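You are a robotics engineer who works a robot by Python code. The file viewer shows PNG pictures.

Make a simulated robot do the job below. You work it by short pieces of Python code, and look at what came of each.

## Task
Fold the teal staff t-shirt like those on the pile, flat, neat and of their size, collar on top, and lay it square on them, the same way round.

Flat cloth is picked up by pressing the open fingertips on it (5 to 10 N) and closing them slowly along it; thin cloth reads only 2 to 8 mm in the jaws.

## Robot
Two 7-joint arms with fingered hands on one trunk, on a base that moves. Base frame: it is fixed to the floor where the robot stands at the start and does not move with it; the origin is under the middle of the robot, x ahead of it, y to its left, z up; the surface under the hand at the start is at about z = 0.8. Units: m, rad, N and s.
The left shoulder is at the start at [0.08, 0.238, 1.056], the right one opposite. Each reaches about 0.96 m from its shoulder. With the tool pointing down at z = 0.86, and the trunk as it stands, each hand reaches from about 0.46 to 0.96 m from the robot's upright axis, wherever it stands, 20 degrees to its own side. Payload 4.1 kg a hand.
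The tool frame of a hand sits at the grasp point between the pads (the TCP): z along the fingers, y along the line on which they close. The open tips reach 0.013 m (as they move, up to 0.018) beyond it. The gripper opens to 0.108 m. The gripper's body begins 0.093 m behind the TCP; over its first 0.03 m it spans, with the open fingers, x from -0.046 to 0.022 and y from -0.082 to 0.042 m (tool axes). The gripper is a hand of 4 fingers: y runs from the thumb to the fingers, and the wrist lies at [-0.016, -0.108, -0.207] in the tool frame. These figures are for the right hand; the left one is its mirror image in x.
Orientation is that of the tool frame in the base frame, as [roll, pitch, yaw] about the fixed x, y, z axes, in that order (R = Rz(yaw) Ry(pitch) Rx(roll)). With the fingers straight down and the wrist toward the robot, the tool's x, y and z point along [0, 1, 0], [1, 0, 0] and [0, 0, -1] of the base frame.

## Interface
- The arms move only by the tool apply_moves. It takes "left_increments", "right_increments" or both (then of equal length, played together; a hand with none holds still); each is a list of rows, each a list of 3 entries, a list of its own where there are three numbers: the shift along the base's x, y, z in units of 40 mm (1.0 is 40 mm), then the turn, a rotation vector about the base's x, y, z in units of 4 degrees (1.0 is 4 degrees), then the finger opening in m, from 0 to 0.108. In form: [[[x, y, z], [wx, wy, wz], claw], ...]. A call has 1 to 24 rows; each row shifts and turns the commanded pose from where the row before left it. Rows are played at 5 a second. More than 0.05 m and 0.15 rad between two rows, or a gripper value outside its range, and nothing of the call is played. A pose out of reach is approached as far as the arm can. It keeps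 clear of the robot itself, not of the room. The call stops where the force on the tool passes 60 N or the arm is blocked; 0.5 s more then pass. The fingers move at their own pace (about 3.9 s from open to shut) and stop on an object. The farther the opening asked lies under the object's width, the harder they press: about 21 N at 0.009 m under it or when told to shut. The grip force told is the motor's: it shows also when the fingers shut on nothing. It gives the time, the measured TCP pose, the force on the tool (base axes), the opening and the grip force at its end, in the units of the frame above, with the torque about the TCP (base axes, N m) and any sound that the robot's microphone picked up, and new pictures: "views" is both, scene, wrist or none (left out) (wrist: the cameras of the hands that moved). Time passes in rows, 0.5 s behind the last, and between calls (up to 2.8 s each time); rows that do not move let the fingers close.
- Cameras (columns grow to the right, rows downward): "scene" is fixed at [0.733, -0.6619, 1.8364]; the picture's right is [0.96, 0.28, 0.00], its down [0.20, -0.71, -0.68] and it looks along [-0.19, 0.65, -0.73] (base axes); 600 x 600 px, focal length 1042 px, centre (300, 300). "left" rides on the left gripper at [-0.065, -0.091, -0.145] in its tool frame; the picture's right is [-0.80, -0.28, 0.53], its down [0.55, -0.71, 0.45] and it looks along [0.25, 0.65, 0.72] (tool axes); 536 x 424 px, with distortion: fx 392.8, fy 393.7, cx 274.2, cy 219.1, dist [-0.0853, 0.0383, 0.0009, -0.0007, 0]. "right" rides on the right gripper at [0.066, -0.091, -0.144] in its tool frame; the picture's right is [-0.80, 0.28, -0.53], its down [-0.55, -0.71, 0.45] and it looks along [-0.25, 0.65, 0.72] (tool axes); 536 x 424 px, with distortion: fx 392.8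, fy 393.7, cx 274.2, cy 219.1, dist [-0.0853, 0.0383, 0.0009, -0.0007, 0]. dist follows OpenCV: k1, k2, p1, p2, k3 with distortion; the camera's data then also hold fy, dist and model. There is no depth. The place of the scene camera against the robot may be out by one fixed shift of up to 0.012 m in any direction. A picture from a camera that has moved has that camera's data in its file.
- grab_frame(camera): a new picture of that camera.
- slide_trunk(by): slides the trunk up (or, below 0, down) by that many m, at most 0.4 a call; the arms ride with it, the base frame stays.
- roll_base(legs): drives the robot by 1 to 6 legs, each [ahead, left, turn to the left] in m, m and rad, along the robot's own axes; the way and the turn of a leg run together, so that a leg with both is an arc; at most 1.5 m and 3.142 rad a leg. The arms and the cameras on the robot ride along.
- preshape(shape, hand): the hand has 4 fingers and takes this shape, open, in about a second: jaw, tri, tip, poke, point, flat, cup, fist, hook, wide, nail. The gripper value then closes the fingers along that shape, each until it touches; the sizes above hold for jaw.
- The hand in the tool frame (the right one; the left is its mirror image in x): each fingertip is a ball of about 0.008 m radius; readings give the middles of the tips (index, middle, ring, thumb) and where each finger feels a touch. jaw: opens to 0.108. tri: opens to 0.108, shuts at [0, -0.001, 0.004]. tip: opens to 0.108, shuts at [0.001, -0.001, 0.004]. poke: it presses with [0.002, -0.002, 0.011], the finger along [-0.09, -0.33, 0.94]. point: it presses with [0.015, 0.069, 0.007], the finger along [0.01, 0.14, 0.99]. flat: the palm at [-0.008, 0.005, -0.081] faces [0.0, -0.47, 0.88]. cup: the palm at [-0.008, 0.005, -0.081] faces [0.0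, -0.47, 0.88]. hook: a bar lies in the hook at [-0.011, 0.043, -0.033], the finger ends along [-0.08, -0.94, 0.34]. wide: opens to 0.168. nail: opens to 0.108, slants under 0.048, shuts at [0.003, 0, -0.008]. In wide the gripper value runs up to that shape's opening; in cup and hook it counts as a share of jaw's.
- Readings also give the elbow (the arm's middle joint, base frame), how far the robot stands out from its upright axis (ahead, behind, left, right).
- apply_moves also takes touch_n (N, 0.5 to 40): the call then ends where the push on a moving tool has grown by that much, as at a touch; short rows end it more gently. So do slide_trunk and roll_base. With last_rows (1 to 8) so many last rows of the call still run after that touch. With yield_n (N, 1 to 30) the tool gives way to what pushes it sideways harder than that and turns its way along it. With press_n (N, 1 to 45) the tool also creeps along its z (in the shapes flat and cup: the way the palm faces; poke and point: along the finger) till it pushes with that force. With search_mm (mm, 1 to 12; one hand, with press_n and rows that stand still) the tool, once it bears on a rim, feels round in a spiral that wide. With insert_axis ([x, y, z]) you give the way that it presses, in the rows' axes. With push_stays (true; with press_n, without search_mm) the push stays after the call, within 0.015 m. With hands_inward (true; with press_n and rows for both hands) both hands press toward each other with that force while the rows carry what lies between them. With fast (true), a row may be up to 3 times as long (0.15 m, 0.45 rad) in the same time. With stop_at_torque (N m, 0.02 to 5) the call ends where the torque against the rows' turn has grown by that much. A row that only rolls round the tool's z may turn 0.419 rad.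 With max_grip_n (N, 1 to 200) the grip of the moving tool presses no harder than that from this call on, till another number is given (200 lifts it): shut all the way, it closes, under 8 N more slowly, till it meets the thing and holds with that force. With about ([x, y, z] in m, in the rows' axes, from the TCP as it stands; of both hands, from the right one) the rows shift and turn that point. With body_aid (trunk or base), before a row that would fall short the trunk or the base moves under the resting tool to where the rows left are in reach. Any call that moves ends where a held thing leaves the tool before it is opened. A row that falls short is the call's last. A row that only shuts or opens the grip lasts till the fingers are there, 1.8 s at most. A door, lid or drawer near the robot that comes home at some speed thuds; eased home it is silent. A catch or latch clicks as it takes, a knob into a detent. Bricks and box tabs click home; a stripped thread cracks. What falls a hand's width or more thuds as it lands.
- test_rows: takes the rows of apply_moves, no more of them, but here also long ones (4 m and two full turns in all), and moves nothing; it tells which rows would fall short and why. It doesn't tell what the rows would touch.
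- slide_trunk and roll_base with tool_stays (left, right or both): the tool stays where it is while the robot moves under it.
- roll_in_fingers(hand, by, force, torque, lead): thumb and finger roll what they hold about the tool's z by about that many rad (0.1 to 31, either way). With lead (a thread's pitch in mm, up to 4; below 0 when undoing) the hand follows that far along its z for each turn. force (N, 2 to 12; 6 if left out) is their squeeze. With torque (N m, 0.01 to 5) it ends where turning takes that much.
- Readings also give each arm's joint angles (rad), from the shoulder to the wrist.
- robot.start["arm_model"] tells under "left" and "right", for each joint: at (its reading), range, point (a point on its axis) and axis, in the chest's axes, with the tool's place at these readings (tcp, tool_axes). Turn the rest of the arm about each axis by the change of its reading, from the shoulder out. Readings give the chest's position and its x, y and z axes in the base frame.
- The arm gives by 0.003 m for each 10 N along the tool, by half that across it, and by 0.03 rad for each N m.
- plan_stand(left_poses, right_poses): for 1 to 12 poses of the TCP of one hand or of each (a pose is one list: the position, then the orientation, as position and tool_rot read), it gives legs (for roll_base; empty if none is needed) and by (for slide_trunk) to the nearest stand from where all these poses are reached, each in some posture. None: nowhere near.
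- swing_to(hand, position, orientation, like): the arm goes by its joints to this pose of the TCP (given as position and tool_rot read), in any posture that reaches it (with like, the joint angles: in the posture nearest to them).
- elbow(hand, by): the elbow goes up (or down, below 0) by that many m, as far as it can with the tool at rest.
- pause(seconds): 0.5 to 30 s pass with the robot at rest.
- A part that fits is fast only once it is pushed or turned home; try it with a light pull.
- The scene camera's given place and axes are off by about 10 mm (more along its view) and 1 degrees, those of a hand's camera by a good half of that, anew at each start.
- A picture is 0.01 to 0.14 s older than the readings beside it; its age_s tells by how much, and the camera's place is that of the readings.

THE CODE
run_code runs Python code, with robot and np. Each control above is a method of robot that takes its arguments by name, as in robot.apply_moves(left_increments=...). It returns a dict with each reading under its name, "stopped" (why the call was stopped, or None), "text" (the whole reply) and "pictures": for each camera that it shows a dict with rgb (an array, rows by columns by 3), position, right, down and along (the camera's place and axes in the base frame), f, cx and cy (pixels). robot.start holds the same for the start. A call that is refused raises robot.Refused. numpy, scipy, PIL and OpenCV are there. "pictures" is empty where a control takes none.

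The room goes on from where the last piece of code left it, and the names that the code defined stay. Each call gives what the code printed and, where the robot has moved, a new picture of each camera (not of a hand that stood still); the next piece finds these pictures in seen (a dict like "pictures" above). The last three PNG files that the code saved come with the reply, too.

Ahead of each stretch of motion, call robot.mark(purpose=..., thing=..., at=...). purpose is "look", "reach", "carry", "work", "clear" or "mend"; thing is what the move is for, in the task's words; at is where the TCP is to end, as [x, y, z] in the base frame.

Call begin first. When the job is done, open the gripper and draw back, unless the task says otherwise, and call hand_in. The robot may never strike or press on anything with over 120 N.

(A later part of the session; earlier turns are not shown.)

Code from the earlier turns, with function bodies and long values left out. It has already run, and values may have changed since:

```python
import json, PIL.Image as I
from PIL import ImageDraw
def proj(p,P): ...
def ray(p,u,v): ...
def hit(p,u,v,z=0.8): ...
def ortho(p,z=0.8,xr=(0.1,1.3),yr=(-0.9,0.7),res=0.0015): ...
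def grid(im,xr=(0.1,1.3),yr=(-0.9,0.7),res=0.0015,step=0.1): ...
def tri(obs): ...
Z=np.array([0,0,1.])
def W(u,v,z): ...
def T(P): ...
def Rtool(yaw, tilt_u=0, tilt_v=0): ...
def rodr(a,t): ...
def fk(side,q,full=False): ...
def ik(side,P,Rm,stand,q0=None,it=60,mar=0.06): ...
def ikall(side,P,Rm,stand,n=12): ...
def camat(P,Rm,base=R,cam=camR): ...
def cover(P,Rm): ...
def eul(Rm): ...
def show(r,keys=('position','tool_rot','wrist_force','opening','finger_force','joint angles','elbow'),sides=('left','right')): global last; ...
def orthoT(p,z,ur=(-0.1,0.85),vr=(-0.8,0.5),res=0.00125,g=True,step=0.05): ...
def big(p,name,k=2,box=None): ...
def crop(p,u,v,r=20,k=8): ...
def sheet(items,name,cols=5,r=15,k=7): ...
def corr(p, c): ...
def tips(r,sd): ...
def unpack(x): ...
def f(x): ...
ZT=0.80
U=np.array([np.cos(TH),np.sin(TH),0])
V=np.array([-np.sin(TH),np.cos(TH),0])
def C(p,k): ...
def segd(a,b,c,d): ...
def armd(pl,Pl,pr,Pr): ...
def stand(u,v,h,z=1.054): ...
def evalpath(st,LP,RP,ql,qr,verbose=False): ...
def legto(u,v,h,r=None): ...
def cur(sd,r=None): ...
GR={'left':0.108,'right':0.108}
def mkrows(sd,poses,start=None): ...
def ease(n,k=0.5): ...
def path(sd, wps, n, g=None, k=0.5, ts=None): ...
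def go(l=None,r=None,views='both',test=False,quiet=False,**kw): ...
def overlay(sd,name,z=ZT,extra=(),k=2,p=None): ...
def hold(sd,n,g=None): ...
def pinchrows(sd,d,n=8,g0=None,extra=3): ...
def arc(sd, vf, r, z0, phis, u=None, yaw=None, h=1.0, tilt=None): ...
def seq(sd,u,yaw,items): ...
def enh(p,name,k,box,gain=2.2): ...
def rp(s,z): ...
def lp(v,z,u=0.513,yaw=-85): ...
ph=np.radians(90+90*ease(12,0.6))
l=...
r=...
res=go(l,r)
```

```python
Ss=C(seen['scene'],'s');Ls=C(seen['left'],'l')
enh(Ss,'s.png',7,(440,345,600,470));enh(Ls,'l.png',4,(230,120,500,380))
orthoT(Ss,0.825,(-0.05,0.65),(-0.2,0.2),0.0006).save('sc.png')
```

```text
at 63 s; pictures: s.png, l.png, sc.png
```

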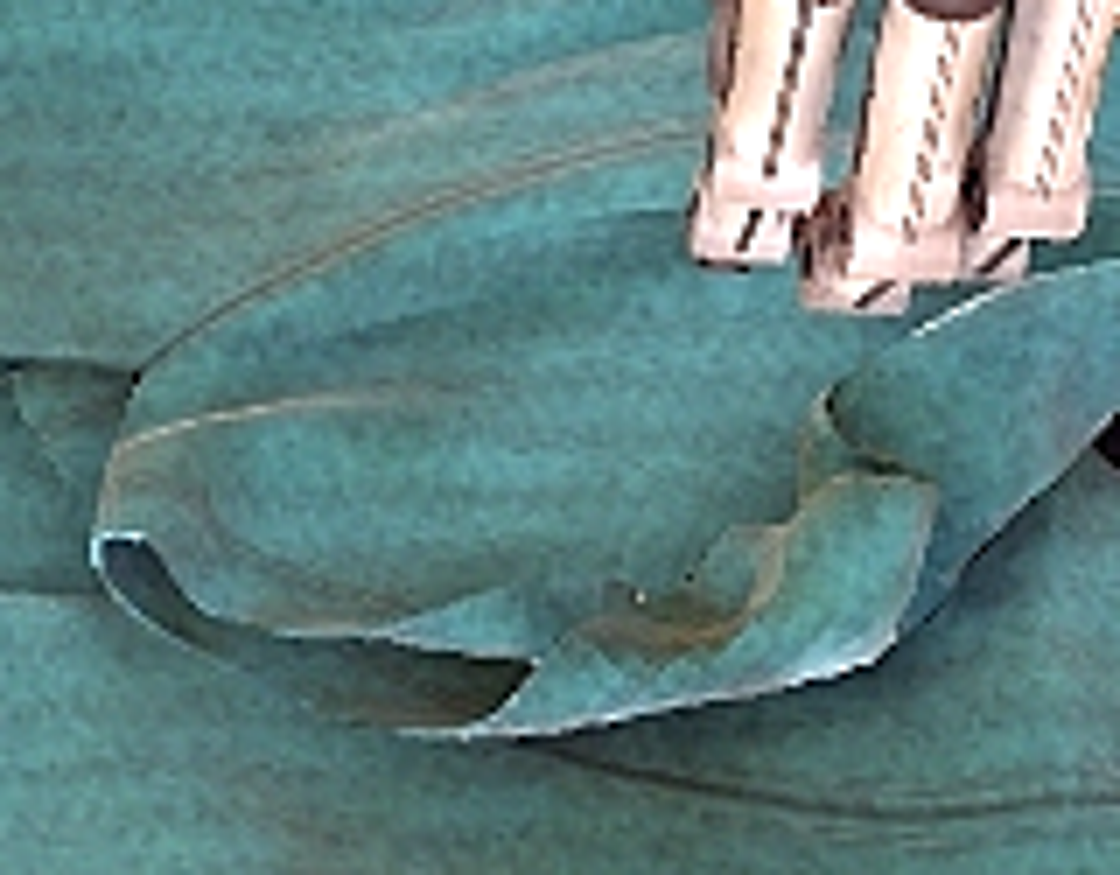

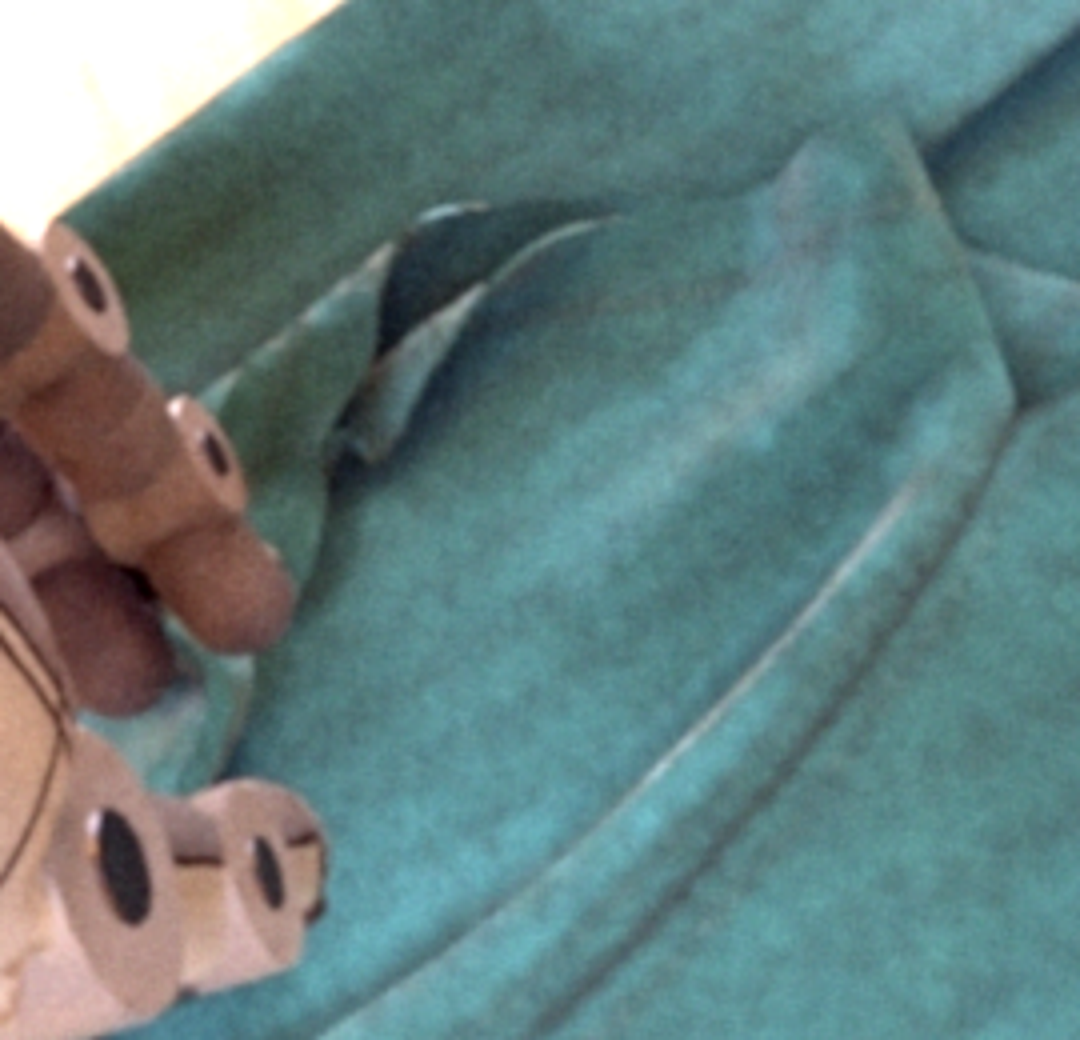

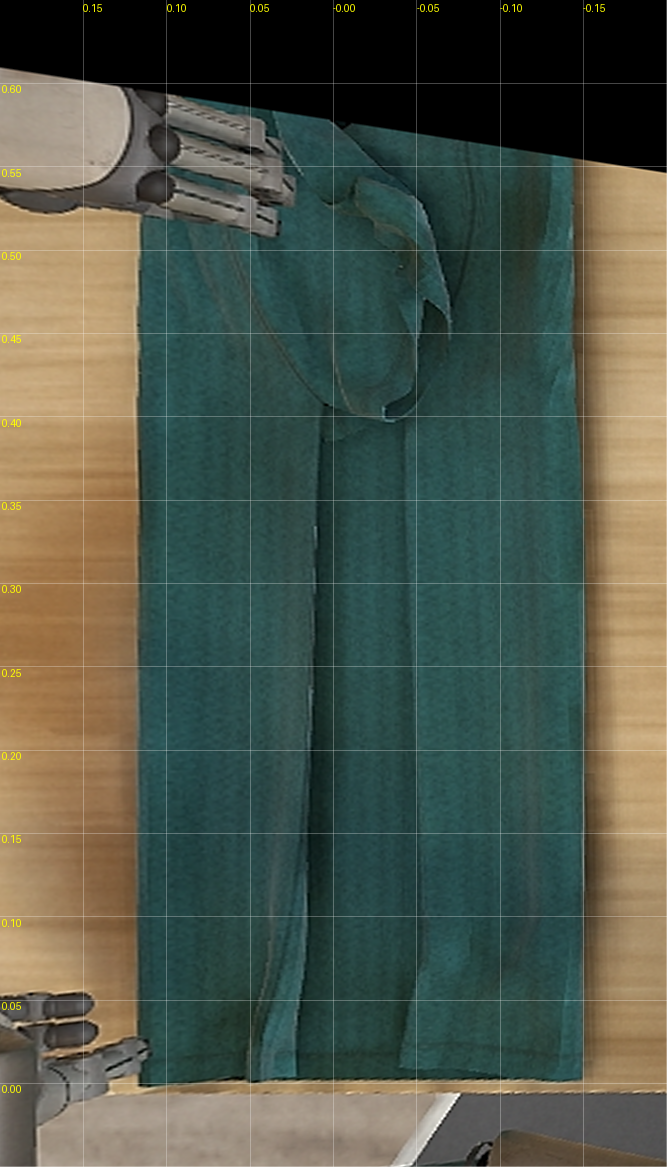

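```python
robot.mark(purpose='work',thing='smooth the left sleeve and hem corner',at=W(0.535,-0.125,0.85).tolist())
def lp(u,v,z): return (W(u,v,z),Rtool(-85))
def rp(v,z): return (W(0.024,v,z),Rtool(90))
go(path('left',[lp(0.498,0.027,0.829)],4,0.014),path('right',[rp(0.092,0.824)],4,0.014),views='none',quiet=True)
l=path('left',[lp(0.507,-0.008,0.827),lp(0.517,-0.05,0.836),lp(0.525,-0.09,0.832),lp(0.53,-0.118,0.834),lp(0.533,-0.135,0.865)],17,0.014,k=0.3)
r=path('right',[rp(0.068,0.822),rp(0.04,0.826),rp(0.015,0.822),rp(-0.002,0.826),rp(-0.012,0.862)],17,0.014,k=0.3)
res=go(l,r)
big(res['pictures']['scene'],'s.png',3,(90,300,600,560))
```

```text
stopped None
stopped: None clock 68.6
left uvz [ 0.5332 -0.1353  0.8647] {'position': [0.8404, 0.0537, 0.8647], 'tool_rot': [-3.138, 0.005, 0.323], 'wrist_force': [-0.9, 0.6, -0.9], 'opening': 0.0153, 'finger_force': 0.1, 'joint angles': [1.107, 0.646, -0.611, 1.028, 1.342, -1.239, -0.51], 'elbow': [0.516, 0.322, 1.033]}
right uvz [ 0.0245 -0.0123  0.8616] {'position': [0.317, 0.055, 0.8616], 'tool_rot': [-3.142, 0.0, -2.911], 'wrist_force': [-2.2, 0.7, -0.7], 'opening': 0.0132, 'finger_force': 0.0, 'joint angles': [1.086, 0.56, -1.112, 2.386, 1.47, -1.215, -0.237], 'elbow': [0.258, -0.368, 0.999]}
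at 69 s; pictures: scene, right, left, s.png
```

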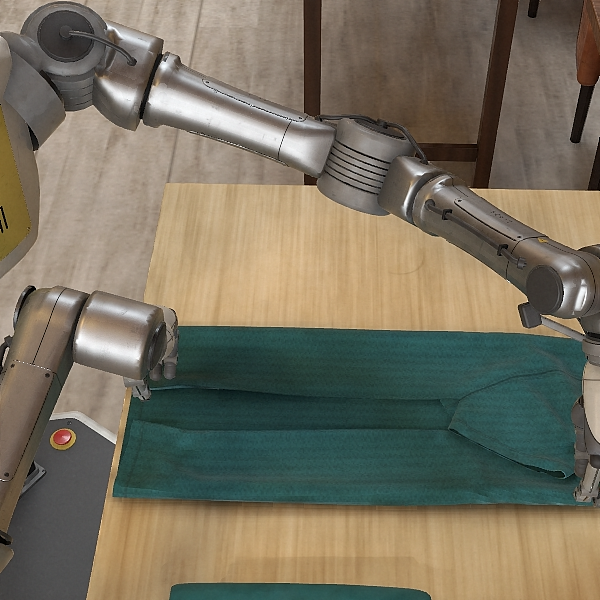

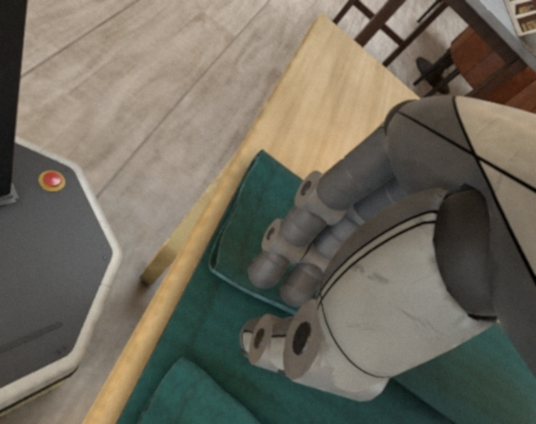

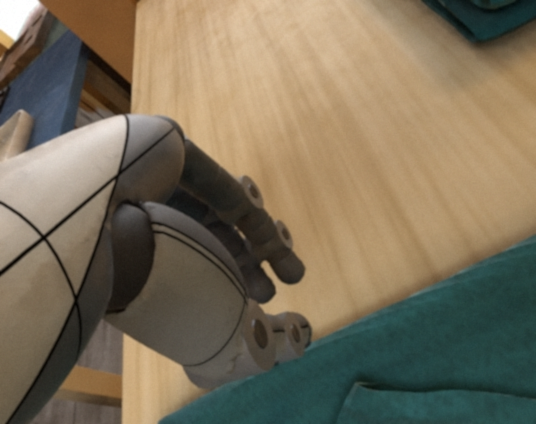

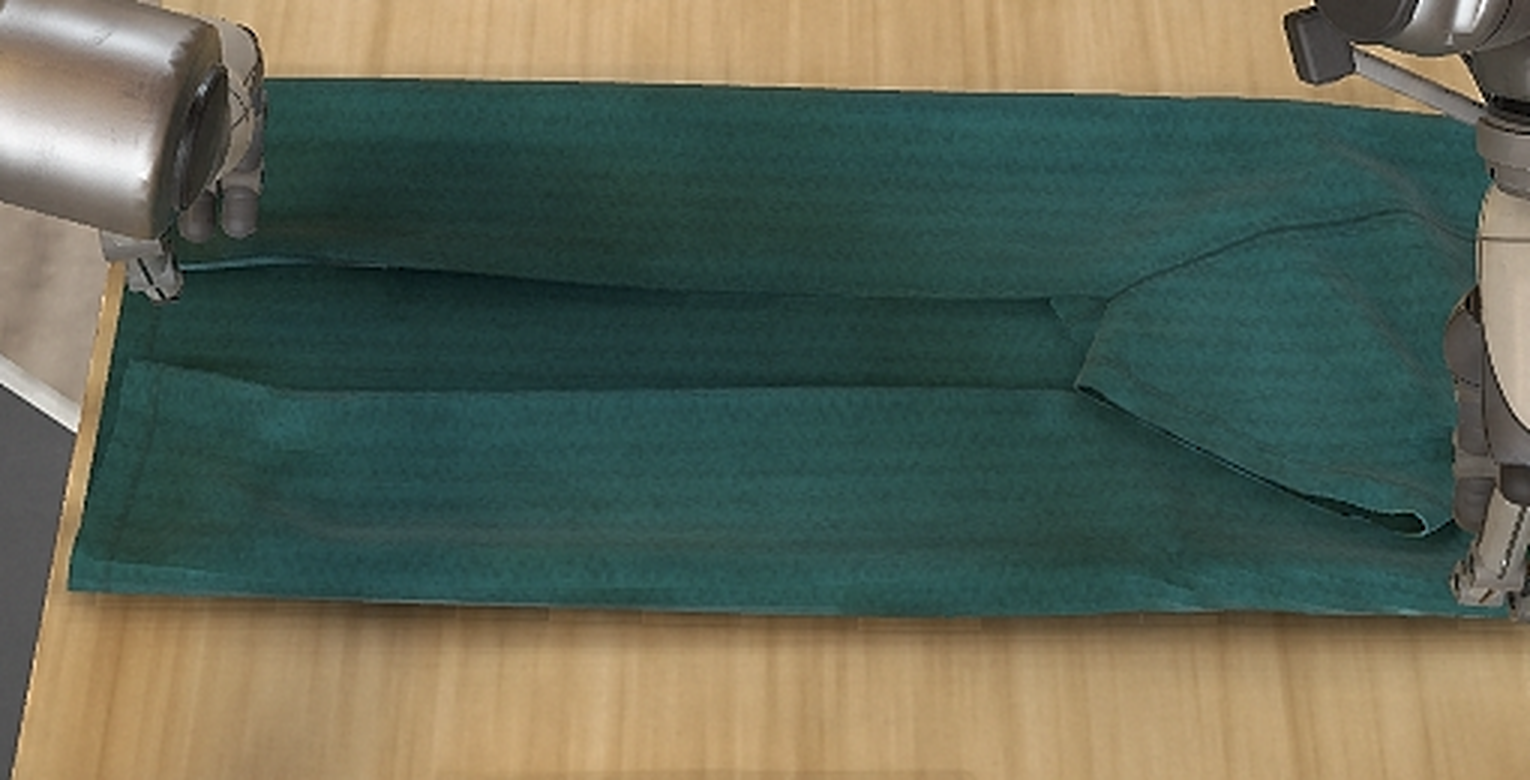

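```python
Rs=C(seen['right'],'r');x_,y_,h_=last['robot x, y, heading']
def rel(P): return np.round(rodr(Z,-h_)@(P-[x_,y_,0]),3)
for zb in(0.18,0.22,0.26,0.3):
    print(zb,'column foot',rel(hit(Rs,17,196,zb)),'base corners',rel(hit(Rs,73,148,zb)),rel(hit(Rs,121,254,zb)),rel(hit(Rs,74,358,zb)))
Ss=C(seen['scene'],'s')
for zb in(0.18,0.22,0.26,0.3): print(zb,'estop',rel(hit(Ss,63,438,zb)),rel(hit(Rs,51,181,zb)))
def showchest(name):
    im=I.fromarray(Ss['rgb']).resize((1200,1200));d=ImageDraw.Draw(im)
    for fx in(0.1,0.15,0.2):
        for fz in(-0.2,-0.1,0,0.1):
            u,v=proj(Ss,rodr(Z,h_)@[fx,0,0]+[x_,y_,1.124+fz])*2;d.ellipse([u-3,v-3,u+3,v+3],fill='red');d.text((u+4,v),f'{fx},{fz}',fill='white')
    im.crop((0,0,600,1200)).save(name)
showchest('c.png')
ql0=last['left_joint angles'];qr0=last['right_joint angles']
mk=lambda sg,pts:[(W(u,-0.004+sg*0.105,z),Rtool(0)) for u,z in pts]
pts=((0.4,0.95),(0.65,0.88),(0.645,0.812),(0.55,0.95),(0.45,1.04))
for u in(-0.26,-0.23,-0.2,-0.17):
    print(u,[tuple(map(float,evalpath(stand(u,-0.01,0,z),mk(1,pts),mk(-1,pts),ql0,qr0))) for z in(1.05,1.124)])
pts=((0.25,1.04),(0.1,0.9),(0.04,0.83),(-0.04,0.83))
for u in(-0.4,-0.44,-0.48,-0.52):
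    print(u,[tuple(map(float,evalpath(stand(u,-0.01,0,z),mk(1,pts),mk(-1,pts),ql0,qr0))) for z in(1.05,1.124)])
```

```text
0.18 column foot [-0.104  0.14   0.18 ] base corners [-0.194  0.292  0.18 ] [0.09  0.281 0.18 ] [0.247 0.111 0.18 ]
0.22 column foot [-0.083  0.131  0.22 ] base corners [-0.169  0.275  0.22 ] [0.102 0.265 0.22 ] [0.251 0.103 0.22 ]
0.26 column foot [-0.062  0.122  0.26 ] base corners [-0.143  0.259  0.26 ] [0.113 0.25  0.26 ] [0.256 0.096 0.26 ]
0.3 column foot [-0.04   0.113  0.3  ] base corners [-0.118  0.243  0.3  ] [0.125 0.234 0.3  ] [0.26  0.088 0.3  ]
0.18 estop [-0.134  0.233  0.18 ] [-0.121  0.214  0.18 ]
0.22 estop [-0.108  0.216  0.22 ] [-0.099  0.202  0.22 ]
0.26 estop [-0.082  0.199  0.26 ] [-0.077  0.189  0.26 ]
0.3 estop [-0.056  0.183  0.3  ] [-0.055  0.177  0.3  ]
-0.26 [(0.0, 0.21, 0.51), (0.001, 0.21, 0.34)]
-0.23 [(0.0, 0.21, 0.91), (0.0, 0.21, 0.83)]
-0.2 [(0.0, 0.21, 1.14), (0.0, 0.21, 1.06)]
-0.17 [(0.0, 0.21, 1.32), (0.0, 0.21, 1.24)]
-0.4 [(0.131, 0.09, 1.96), (0.028, 0.184, 2.02)]
-0.44 [(0.099, 0.155, 1.81), (0.005, 0.198, 1.87)]
-0.48 [(0.066, 0.197, 1.65), (0.028, 0.21, 1.71)]
-0.52 [(0.032, 0.21, 1.47), (0.0, 0.21, 1.54)]
at 69 s; pictures: c.png
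```

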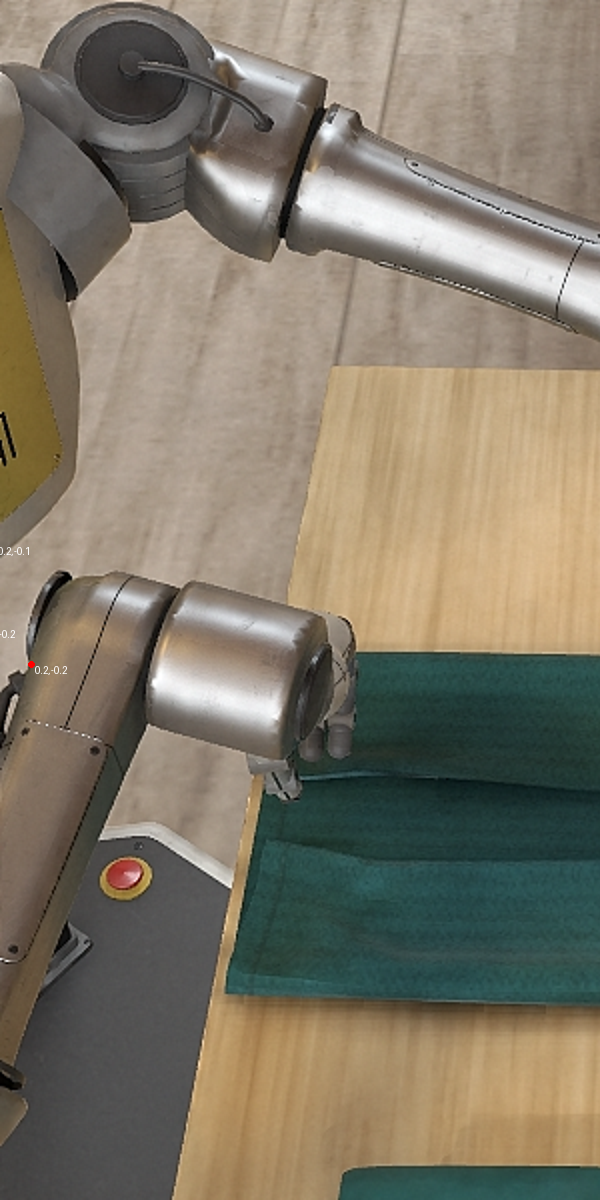

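```python
robot.mark(purpose='reach',thing='the shoulders of the t-shirt',at=W(0.64,0.1,0.83).tolist())
leg=legto(-0.247,-0.01,0);print(leg)
r=robot.roll_base(legs=[leg]);full=dict(last);full.update(r);show(full);print(r['robot x, y, heading'],T([*r['robot x, y, heading'][:2],0]))
if r['stopped'] is None:
    l=path('left',[(W(0.6,0.17,0.9),Rtool(-25)),(W(0.615,0.105,0.895),Rtool(0))],22,0.042)
    rr=path('right',[(W(0.3,-0.07,0.93),Rtool(60)),(W(0.615,-0.113,0.895),Rtool(0))],22,0.042)
    t=go(l,rr,test=True)
```

```text
[0.08086378422732597, -0.11502155371164084, 0.5897163739217512]
stopped: None clock 70.9
left uvz [0.5819 0.2268 0.8643] {'position': [0.8035, 0.4172, 0.8643], 'tool_rot': [-3.138, 0.005, 0.902], 'wrist_force': [-0.5, 0.5, 0.0], 'opening': 0.0153, 'finger_force': 0.1, 'joint angles': [1.107, 0.646, -0.611, 1.026, 1.344, -1.239, -0.51], 'elbow': [0.385, 0.464, 1.033]}
right uvz [0.088  0.0506 0.8619] {'position': [0.3642, 0.131, 0.8619], 'tool_rot': [3.142, 0.0, -2.332], 'wrist_force': [-2.5, -1.5, -1.3], 'opening': 0.0132, 'finger_force': 0.1, 'joint angles': [1.086, 0.562, -1.112, 2.388, 1.47, -1.215, -0.236], 'elbow': [0.546, -0.255, 0.999]}
[0.0508, -0.0042, 0.217] [-0.24821127 -0.00801653  0.        ]
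every row is in reach
left fingertips at the last pose, as now bent (base frame): [[0.88, 0.301, 0.891], [0.875, 0.319, 0.891], [0.872, 0.336, 0.895], [0.849, 0.303, 0.892]]
right fingertips at the last pose, as now bent (base frame): [[0.926, 0.106, 0.891], [0.931, 0.088, 0.891], [0.935, 0.072, 0.894], [0.9, 0.091, 0.892]]
at 71 s; pictures: scene, right, left
```

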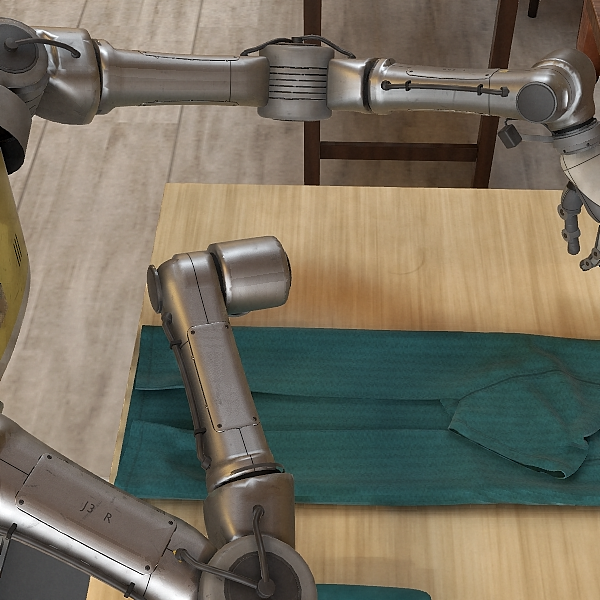

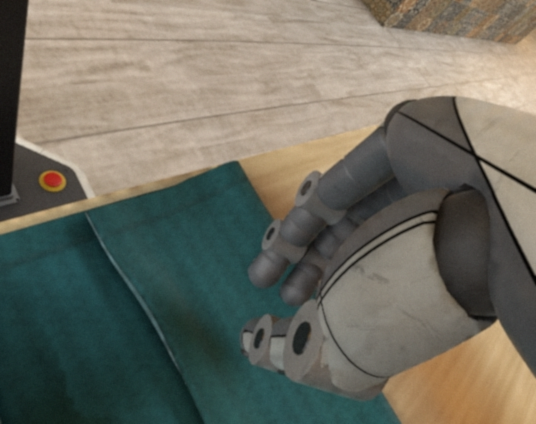

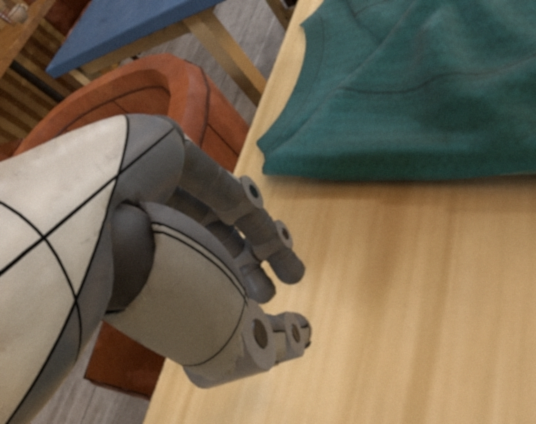

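```python
Lsh=C(seen['left'],'l')
st=(x_:=last['robot x, y, heading'][0],last['robot x, y, heading'][1],last['robot x, y, heading'][2],1.124)
q=last['right_joint angles'];zs=[]
for P,Rm,g in rr: q,e,pts=ik('right',P,Rm,st,q);zs.append(pts[3][2])
print(np.round(zs,2))
if min(zs)>0.96:
    res=go(l,rr)
    a=[orthoT(p,ZT+0.008,(0.4,0.75),(-0.2,0.2),0.0006) for p in(Lsh,C(res['pictures']['left'],'l'),C(res['pictures']['right'],'r'))]
    for i,im in enumerate(a): im.save(f'a{i}.png')
```

```text
[1.   1.01 1.01 1.02 1.03 1.03 1.04 1.04 1.05 1.05 1.05 1.04 1.04 1.04
 1.04 1.04 1.05 1.05 1.05 1.05 1.06 1.06]
stopped: None clock 76.4
left uvz [0.6141 0.1052 0.8955] {'position': [0.8631, 0.3065, 0.8955], 'tool_rot': [-3.141, 0.0, 1.805], 'wrist_force': [0.6, 1.0, 0.4], 'opening': 0.0417, 'finger_force': 0.0, 'joint angles': [1.175, 0.41, -0.752, 1.114, 0.609, -1.316, 0.759], 'elbow': [0.428, 0.379, 1.021]}
right uvz [ 0.6146 -0.1127  0.8944] {'position': [0.9143, 0.0946, 0.8944], 'tool_rot': [-3.138, 0.004, 1.805], 'wrist_force': [-2.5, 0.5, -0.7], 'opening': 0.0402, 'finger_force': 0.1, 'joint angles': [1.283, 0.433, -0.991, 1.073, 0.771, -1.218, 0.864], 'elbow': [0.565, -0.183, 1.057]}
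at 76 s; pictures: scene, right, left, a0.png, a1.png, a2.png
```

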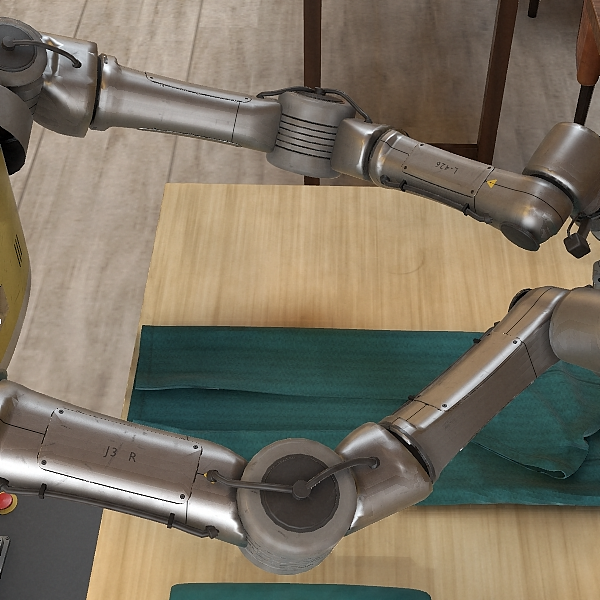

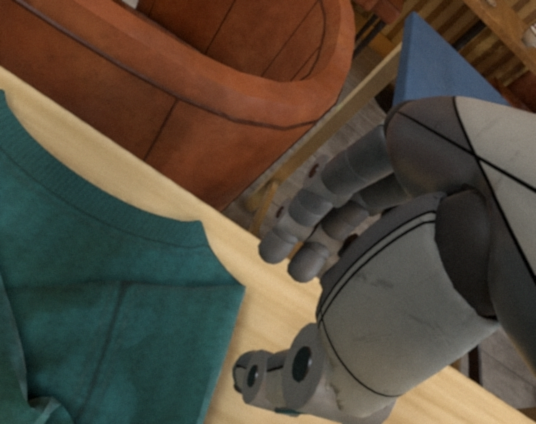

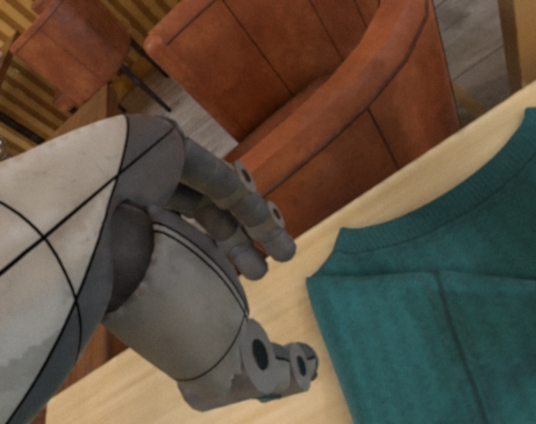

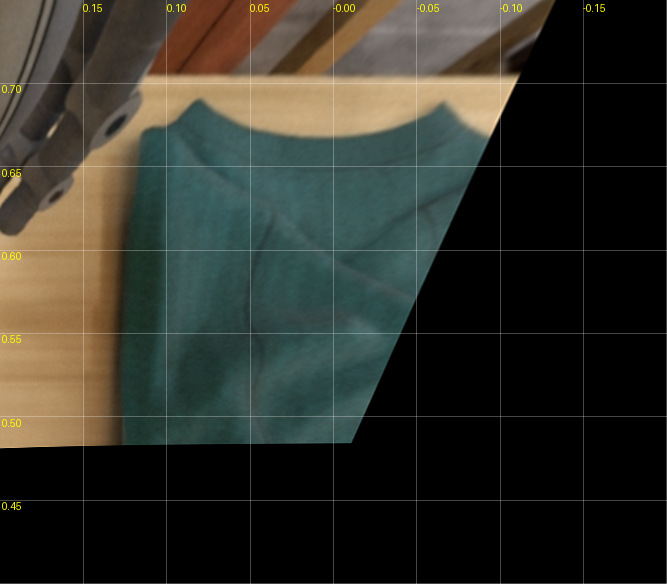

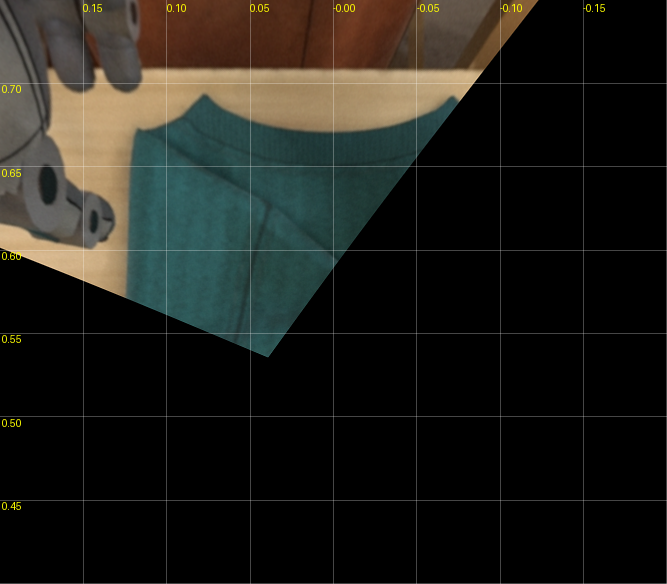

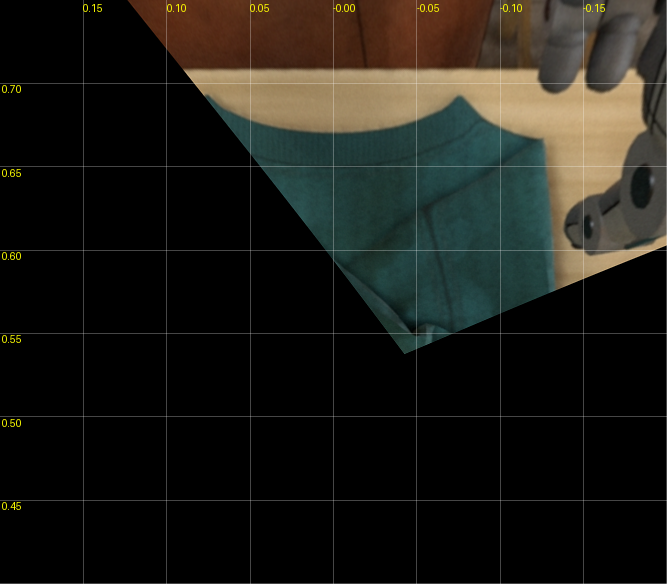

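```python
go(path('left',[(W(0.625,0.076,0.84),Rtool(0)),(W(0.626,0.075,0.820),Rtool(0))],7),path('right',[(W(0.621,-0.085,0.84),Rtool(0)),(W(0.622,-0.085,0.820),Rtool(0))],7),views='none')
robot.mark(purpose='work',thing='spread the shoulders of the t-shirt to the width of the pile',at=W(0.626,0.097,0.816).tolist())
go(hold('left',4),hold('right',4),press_n=3.5,views='none')
def slide(sd,d,n,g=None):
    P,Rm=cur(sd);return [(P+d*s,Rm,GR[sd] if g is None else g) for s in ease(n,0.3)]
res=go(slide('left',V*0.022,6),slide('right',-V*0.021,6),press_n=3.5)
for i,sd in enumerate(('left','right')): orthoT(C(res['pictures'][sd],sd),ZT+0.008,(0.5,0.75),(-0.2,0.2),0.0005).save(f'a{i}.png')
```

```text
stopped: None clock 78.4
left uvz [0.6261 0.0746 0.8199] {'position': [0.8819, 0.2795, 0.8199], 'tool_rot': [-3.141, 0.0, 1.805], 'wrist_force': [-0.8, 0.4, -0.9], 'opening': 0.0417, 'finger_force': 0.0, 'joint angles': [1.157, 0.291, -0.813, 0.904, 0.557, -1.143, 0.771], 'elbow': [0.434, 0.337, 0.999]}
right uvz [ 0.622  -0.0845  0.8204] {'position': [0.9149, 0.1238, 0.8204], 'tool_rot': [3.14, -0.005, 1.806], 'wrist_force': [-2.4, 0.3, 0.2], 'opening': 0.0402, 'finger_force': 0.0, 'joint angles': [1.244, 0.319, -1.065, 0.904, 0.731, -1.065, 0.892], 'elbow': [0.552, -0.147, 1.028]}
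stopped: None clock 79.7
left uvz [0.6261 0.0748 0.8155] {'position': [0.8819, 0.2797, 0.8155], 'tool_rot': [-3.14, 0.0, 1.805], 'wrist_force': [0.8, 2.0, 4.2], 'opening': 0.042, 'finger_force': 0.1, 'joint angles': [1.155, 0.284, -0.815, 0.887, 0.555, -1.133, 0.768], 'elbow': [0.435, 0.334, 0.998]}
right uvz [ 0.6221 -0.0846  0.8165] {'position': [0.9151, 0.1237, 0.8165], 'tool_rot': [3.142, -0.005, 1.805], 'wrist_force': [-2.9, 0.0, 3.0], 'opening': 0.0438, 'finger_force': 0.0, 'joint angles': [1.243, 0.312, -1.068, 0.888, 0.731, -1.054, 0.888], 'elbow': [0.551, -0.145, 1.026]}
stopped: None clock 81.5
left uvz [0.6261 0.0957 0.8156] {'position': [0.877, 0.3, 0.8156], 'tool_rot': [-3.14, 0.0, 1.805], 'wrist_force': [-2.1, -1.1, 5.0], 'opening': 0.0435, 'finger_force': 0.0, 'joint angles': [1.134, 0.321, -0.799, 0.92, 0.562, -1.136, 0.747], 'elbow': [0.429, 0.349, 0.995]}
right uvz [ 0.6218 -0.1049  0.8162] {'position': [0.9195, 0.1039, 0.8162], 'tool_rot': [3.142, -0.005, 1.805], 'wrist_force': [-0.8, 1.3, 3.9], 'opening': 0.0423, 'finger_force': 0.1, 'joint angles': [1.225, 0.351, -1.052, 0.923, 0.733, -1.058, 0.871], 'elbow': [0.553, -0.161, 1.024]}
at 82 s; pictures: scene, right, left, a0.png, a1.png
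```

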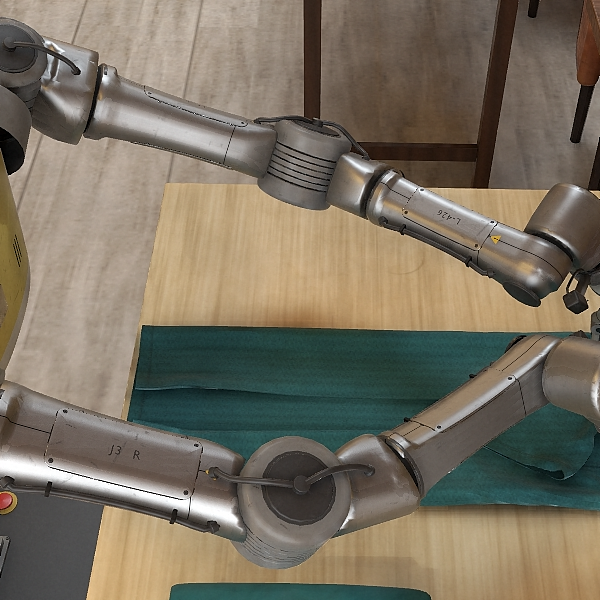

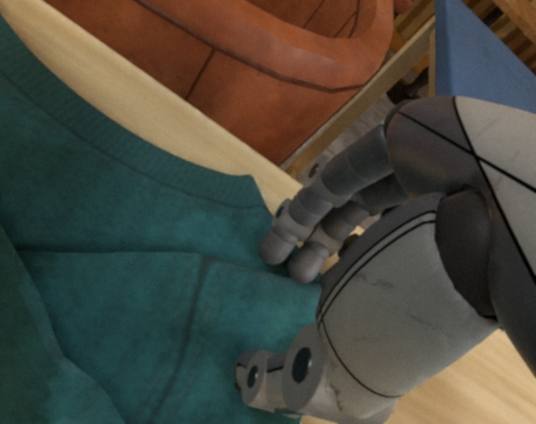

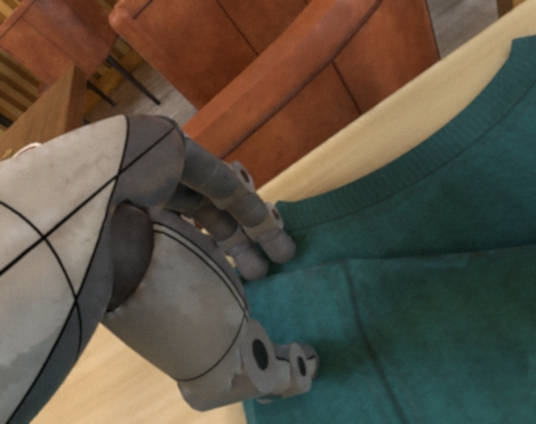

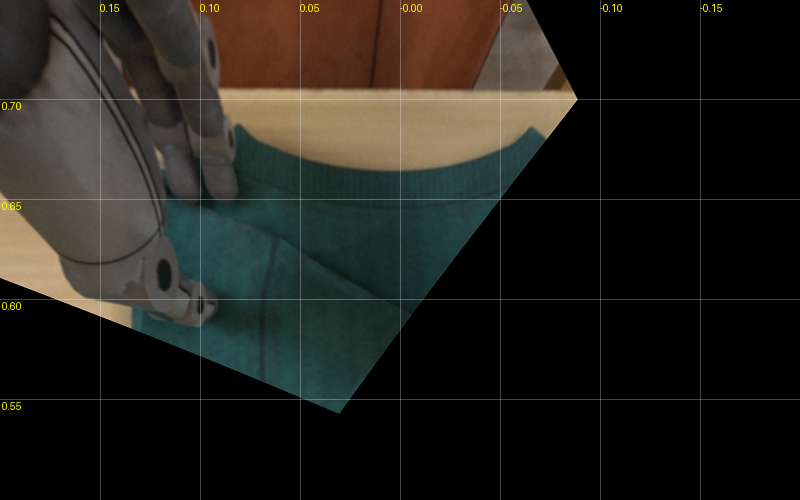

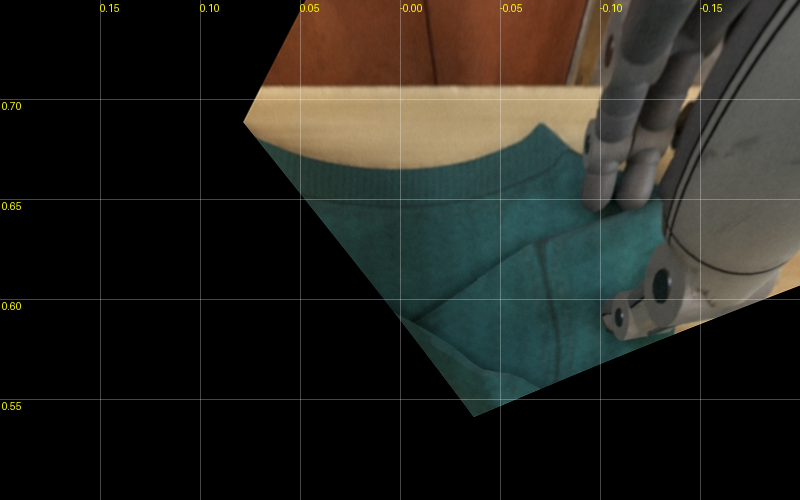

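```python
print(last['clock'],np.round(T(last['left_position']),4),np.round(T(last['right_position']),4),GR)
robot.mark(purpose='work',thing='pinch the shoulders of the t-shirt',at=W(0.608,0.096,0.815).tolist())
l=hold('left',3)+pinchrows('left',-U*0.018,9);rr=hold('right',3)+pinchrows('right',-U*0.018,9)
res=go(l,rr,press_n=7)
```

```text
81.5 [0.6261 0.0957 0.8156] [ 0.6218 -0.1049  0.8162] {'left': 0.042, 'right': 0.042}
stopped: None clock 85.1
left uvz [0.6093 0.0958 0.8138] {'position': [0.8607, 0.2962, 0.8138], 'tool_rot': [3.135, 0.0, 1.805], 'wrist_force': [0.5, 0.2, 8.1], 'opening': 0.0117, 'finger_force': 21.7, 'joint angles': [1.082, 0.349, -0.789, 1.042, 0.524, -1.183, 0.787], 'elbow': [0.417, 0.364, 0.98]}
right uvz [ 0.6043 -0.1058  0.8146] {'position': [0.9027, 0.099, 0.8146], 'tool_rot': [3.136, -0.005, 1.805], 'wrist_force': [-0.1, 0.6, 6.5], 'opening': 0.012, 'finger_force': 20.4, 'joint angles': [1.18, 0.394, -1.044, 1.052, 0.684, -1.105, 0.927], 'elbow': [0.552, -0.183, 1.013]}
at 85 s; pictures: scene, right, left
```

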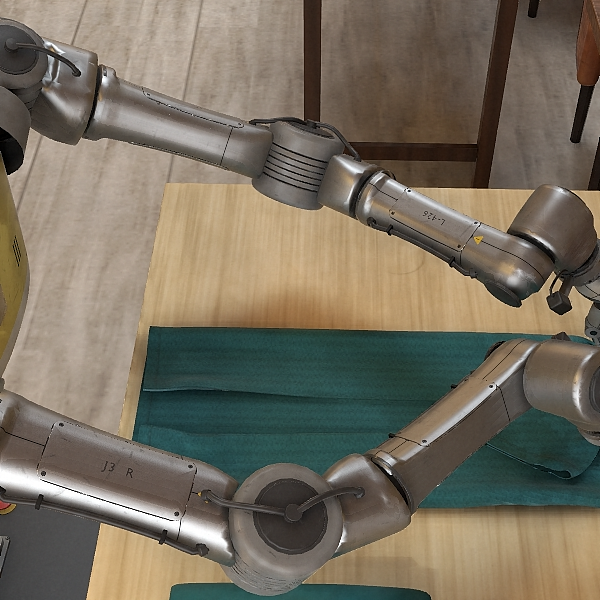

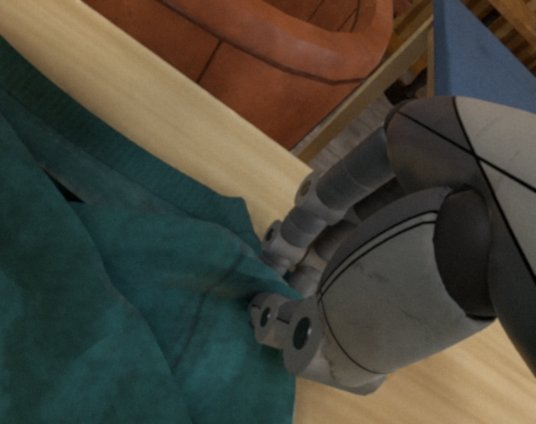

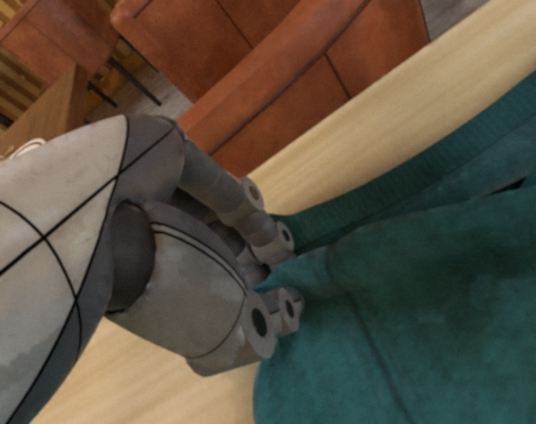

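```python
Ss=C(seen['scene'],'s');print('hem',np.round(T(hit(Ss,149,326,0.812)),3))
robot.mark(purpose='work',thing='fold the collar end of the t-shirt over to the hem',at=W(0.06,0.096,0.835).tolist())
def up(u0,v):
    return [(W(u0+(0.335-u0)*s,v,0.816+0.258*s+0.022*np.sin(np.pi*s)**1.0*(1-0.3*s)),Rtool(0),0.0) for s in ease(18,0.7)]
l=up(0.609,0.096);rr=up(0.604,-0.106)
t=go(l,rr,test=True)
if 'every row is in reach' in t['text']: res=go(l,rr)
```

```text
hem [0.006 0.124 0.812]
every row is in reach
left fingertips at the last pose, as now bent (base frame): [[0.608, 0.227, 1.065], [0.603, 0.246, 1.065], [0.596, 0.263, 1.069], [0.591, 0.23, 1.07]]
right fingertips at the last pose, as now bent (base frame): [[0.652, 0.046, 1.066], [0.657, 0.029, 1.066], [0.657, 0.012, 1.069], [0.635, 0.036, 1.07]]
stopped: None clock 90.2
left uvz [0.3344 0.0966 1.0696] {'position': [0.5931, 0.233, 1.0696], 'tool_rot': [-3.136, 0.002, 1.803], 'wrist_force': [-1.4, -0.8, -1.3], 'opening': 0.0102, 'finger_force': 21.2, 'joint angles': [1.344, 0.915, -0.855, 2.281, 1.126, -1.838, 1.492], 'elbow': [0.359, 0.517, 1.149]}
right uvz [ 0.3345 -0.1069  1.07  ] {'position': [0.6405, 0.0351, 1.07], 'tool_rot': [-3.138, 0.004, 1.805], 'wrist_force': [-3.2, 2.2, -0.8], 'opening': 0.0081, 'finger_force': 21.1, 'joint angles': [1.468, 0.927, -1.005, 2.257, 1.157, -1.73, 1.539], 'elbow': [0.552, -0.336, 1.187]}
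at 90 s; pictures: scene, right, left
```

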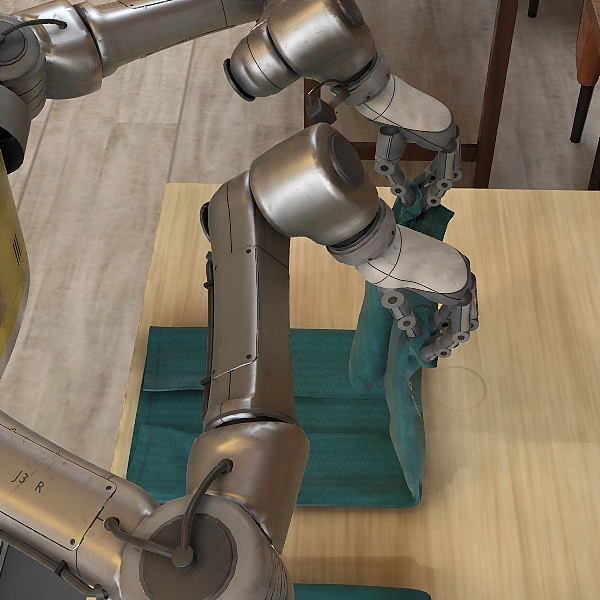

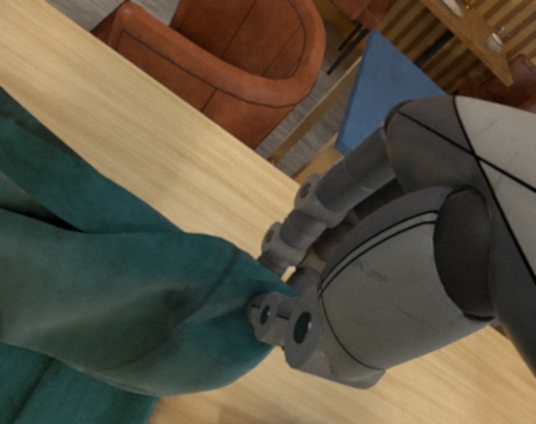

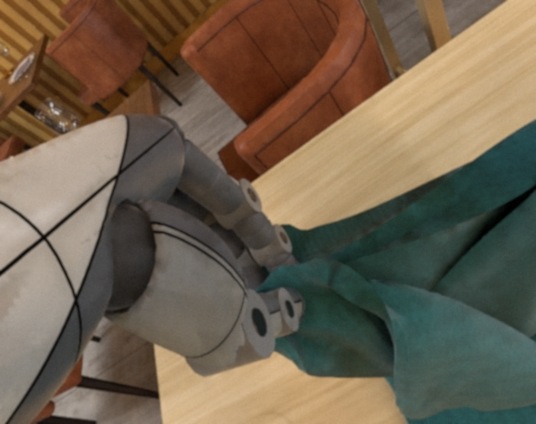

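```python
big(seen['scene'],'s.png',4,(290,170,510,530));big(seen['left'],'l.png',2);big(seen['right'],'r.png',2)
```

```text
at 90 s; pictures: s.png, l.png, r.png
```

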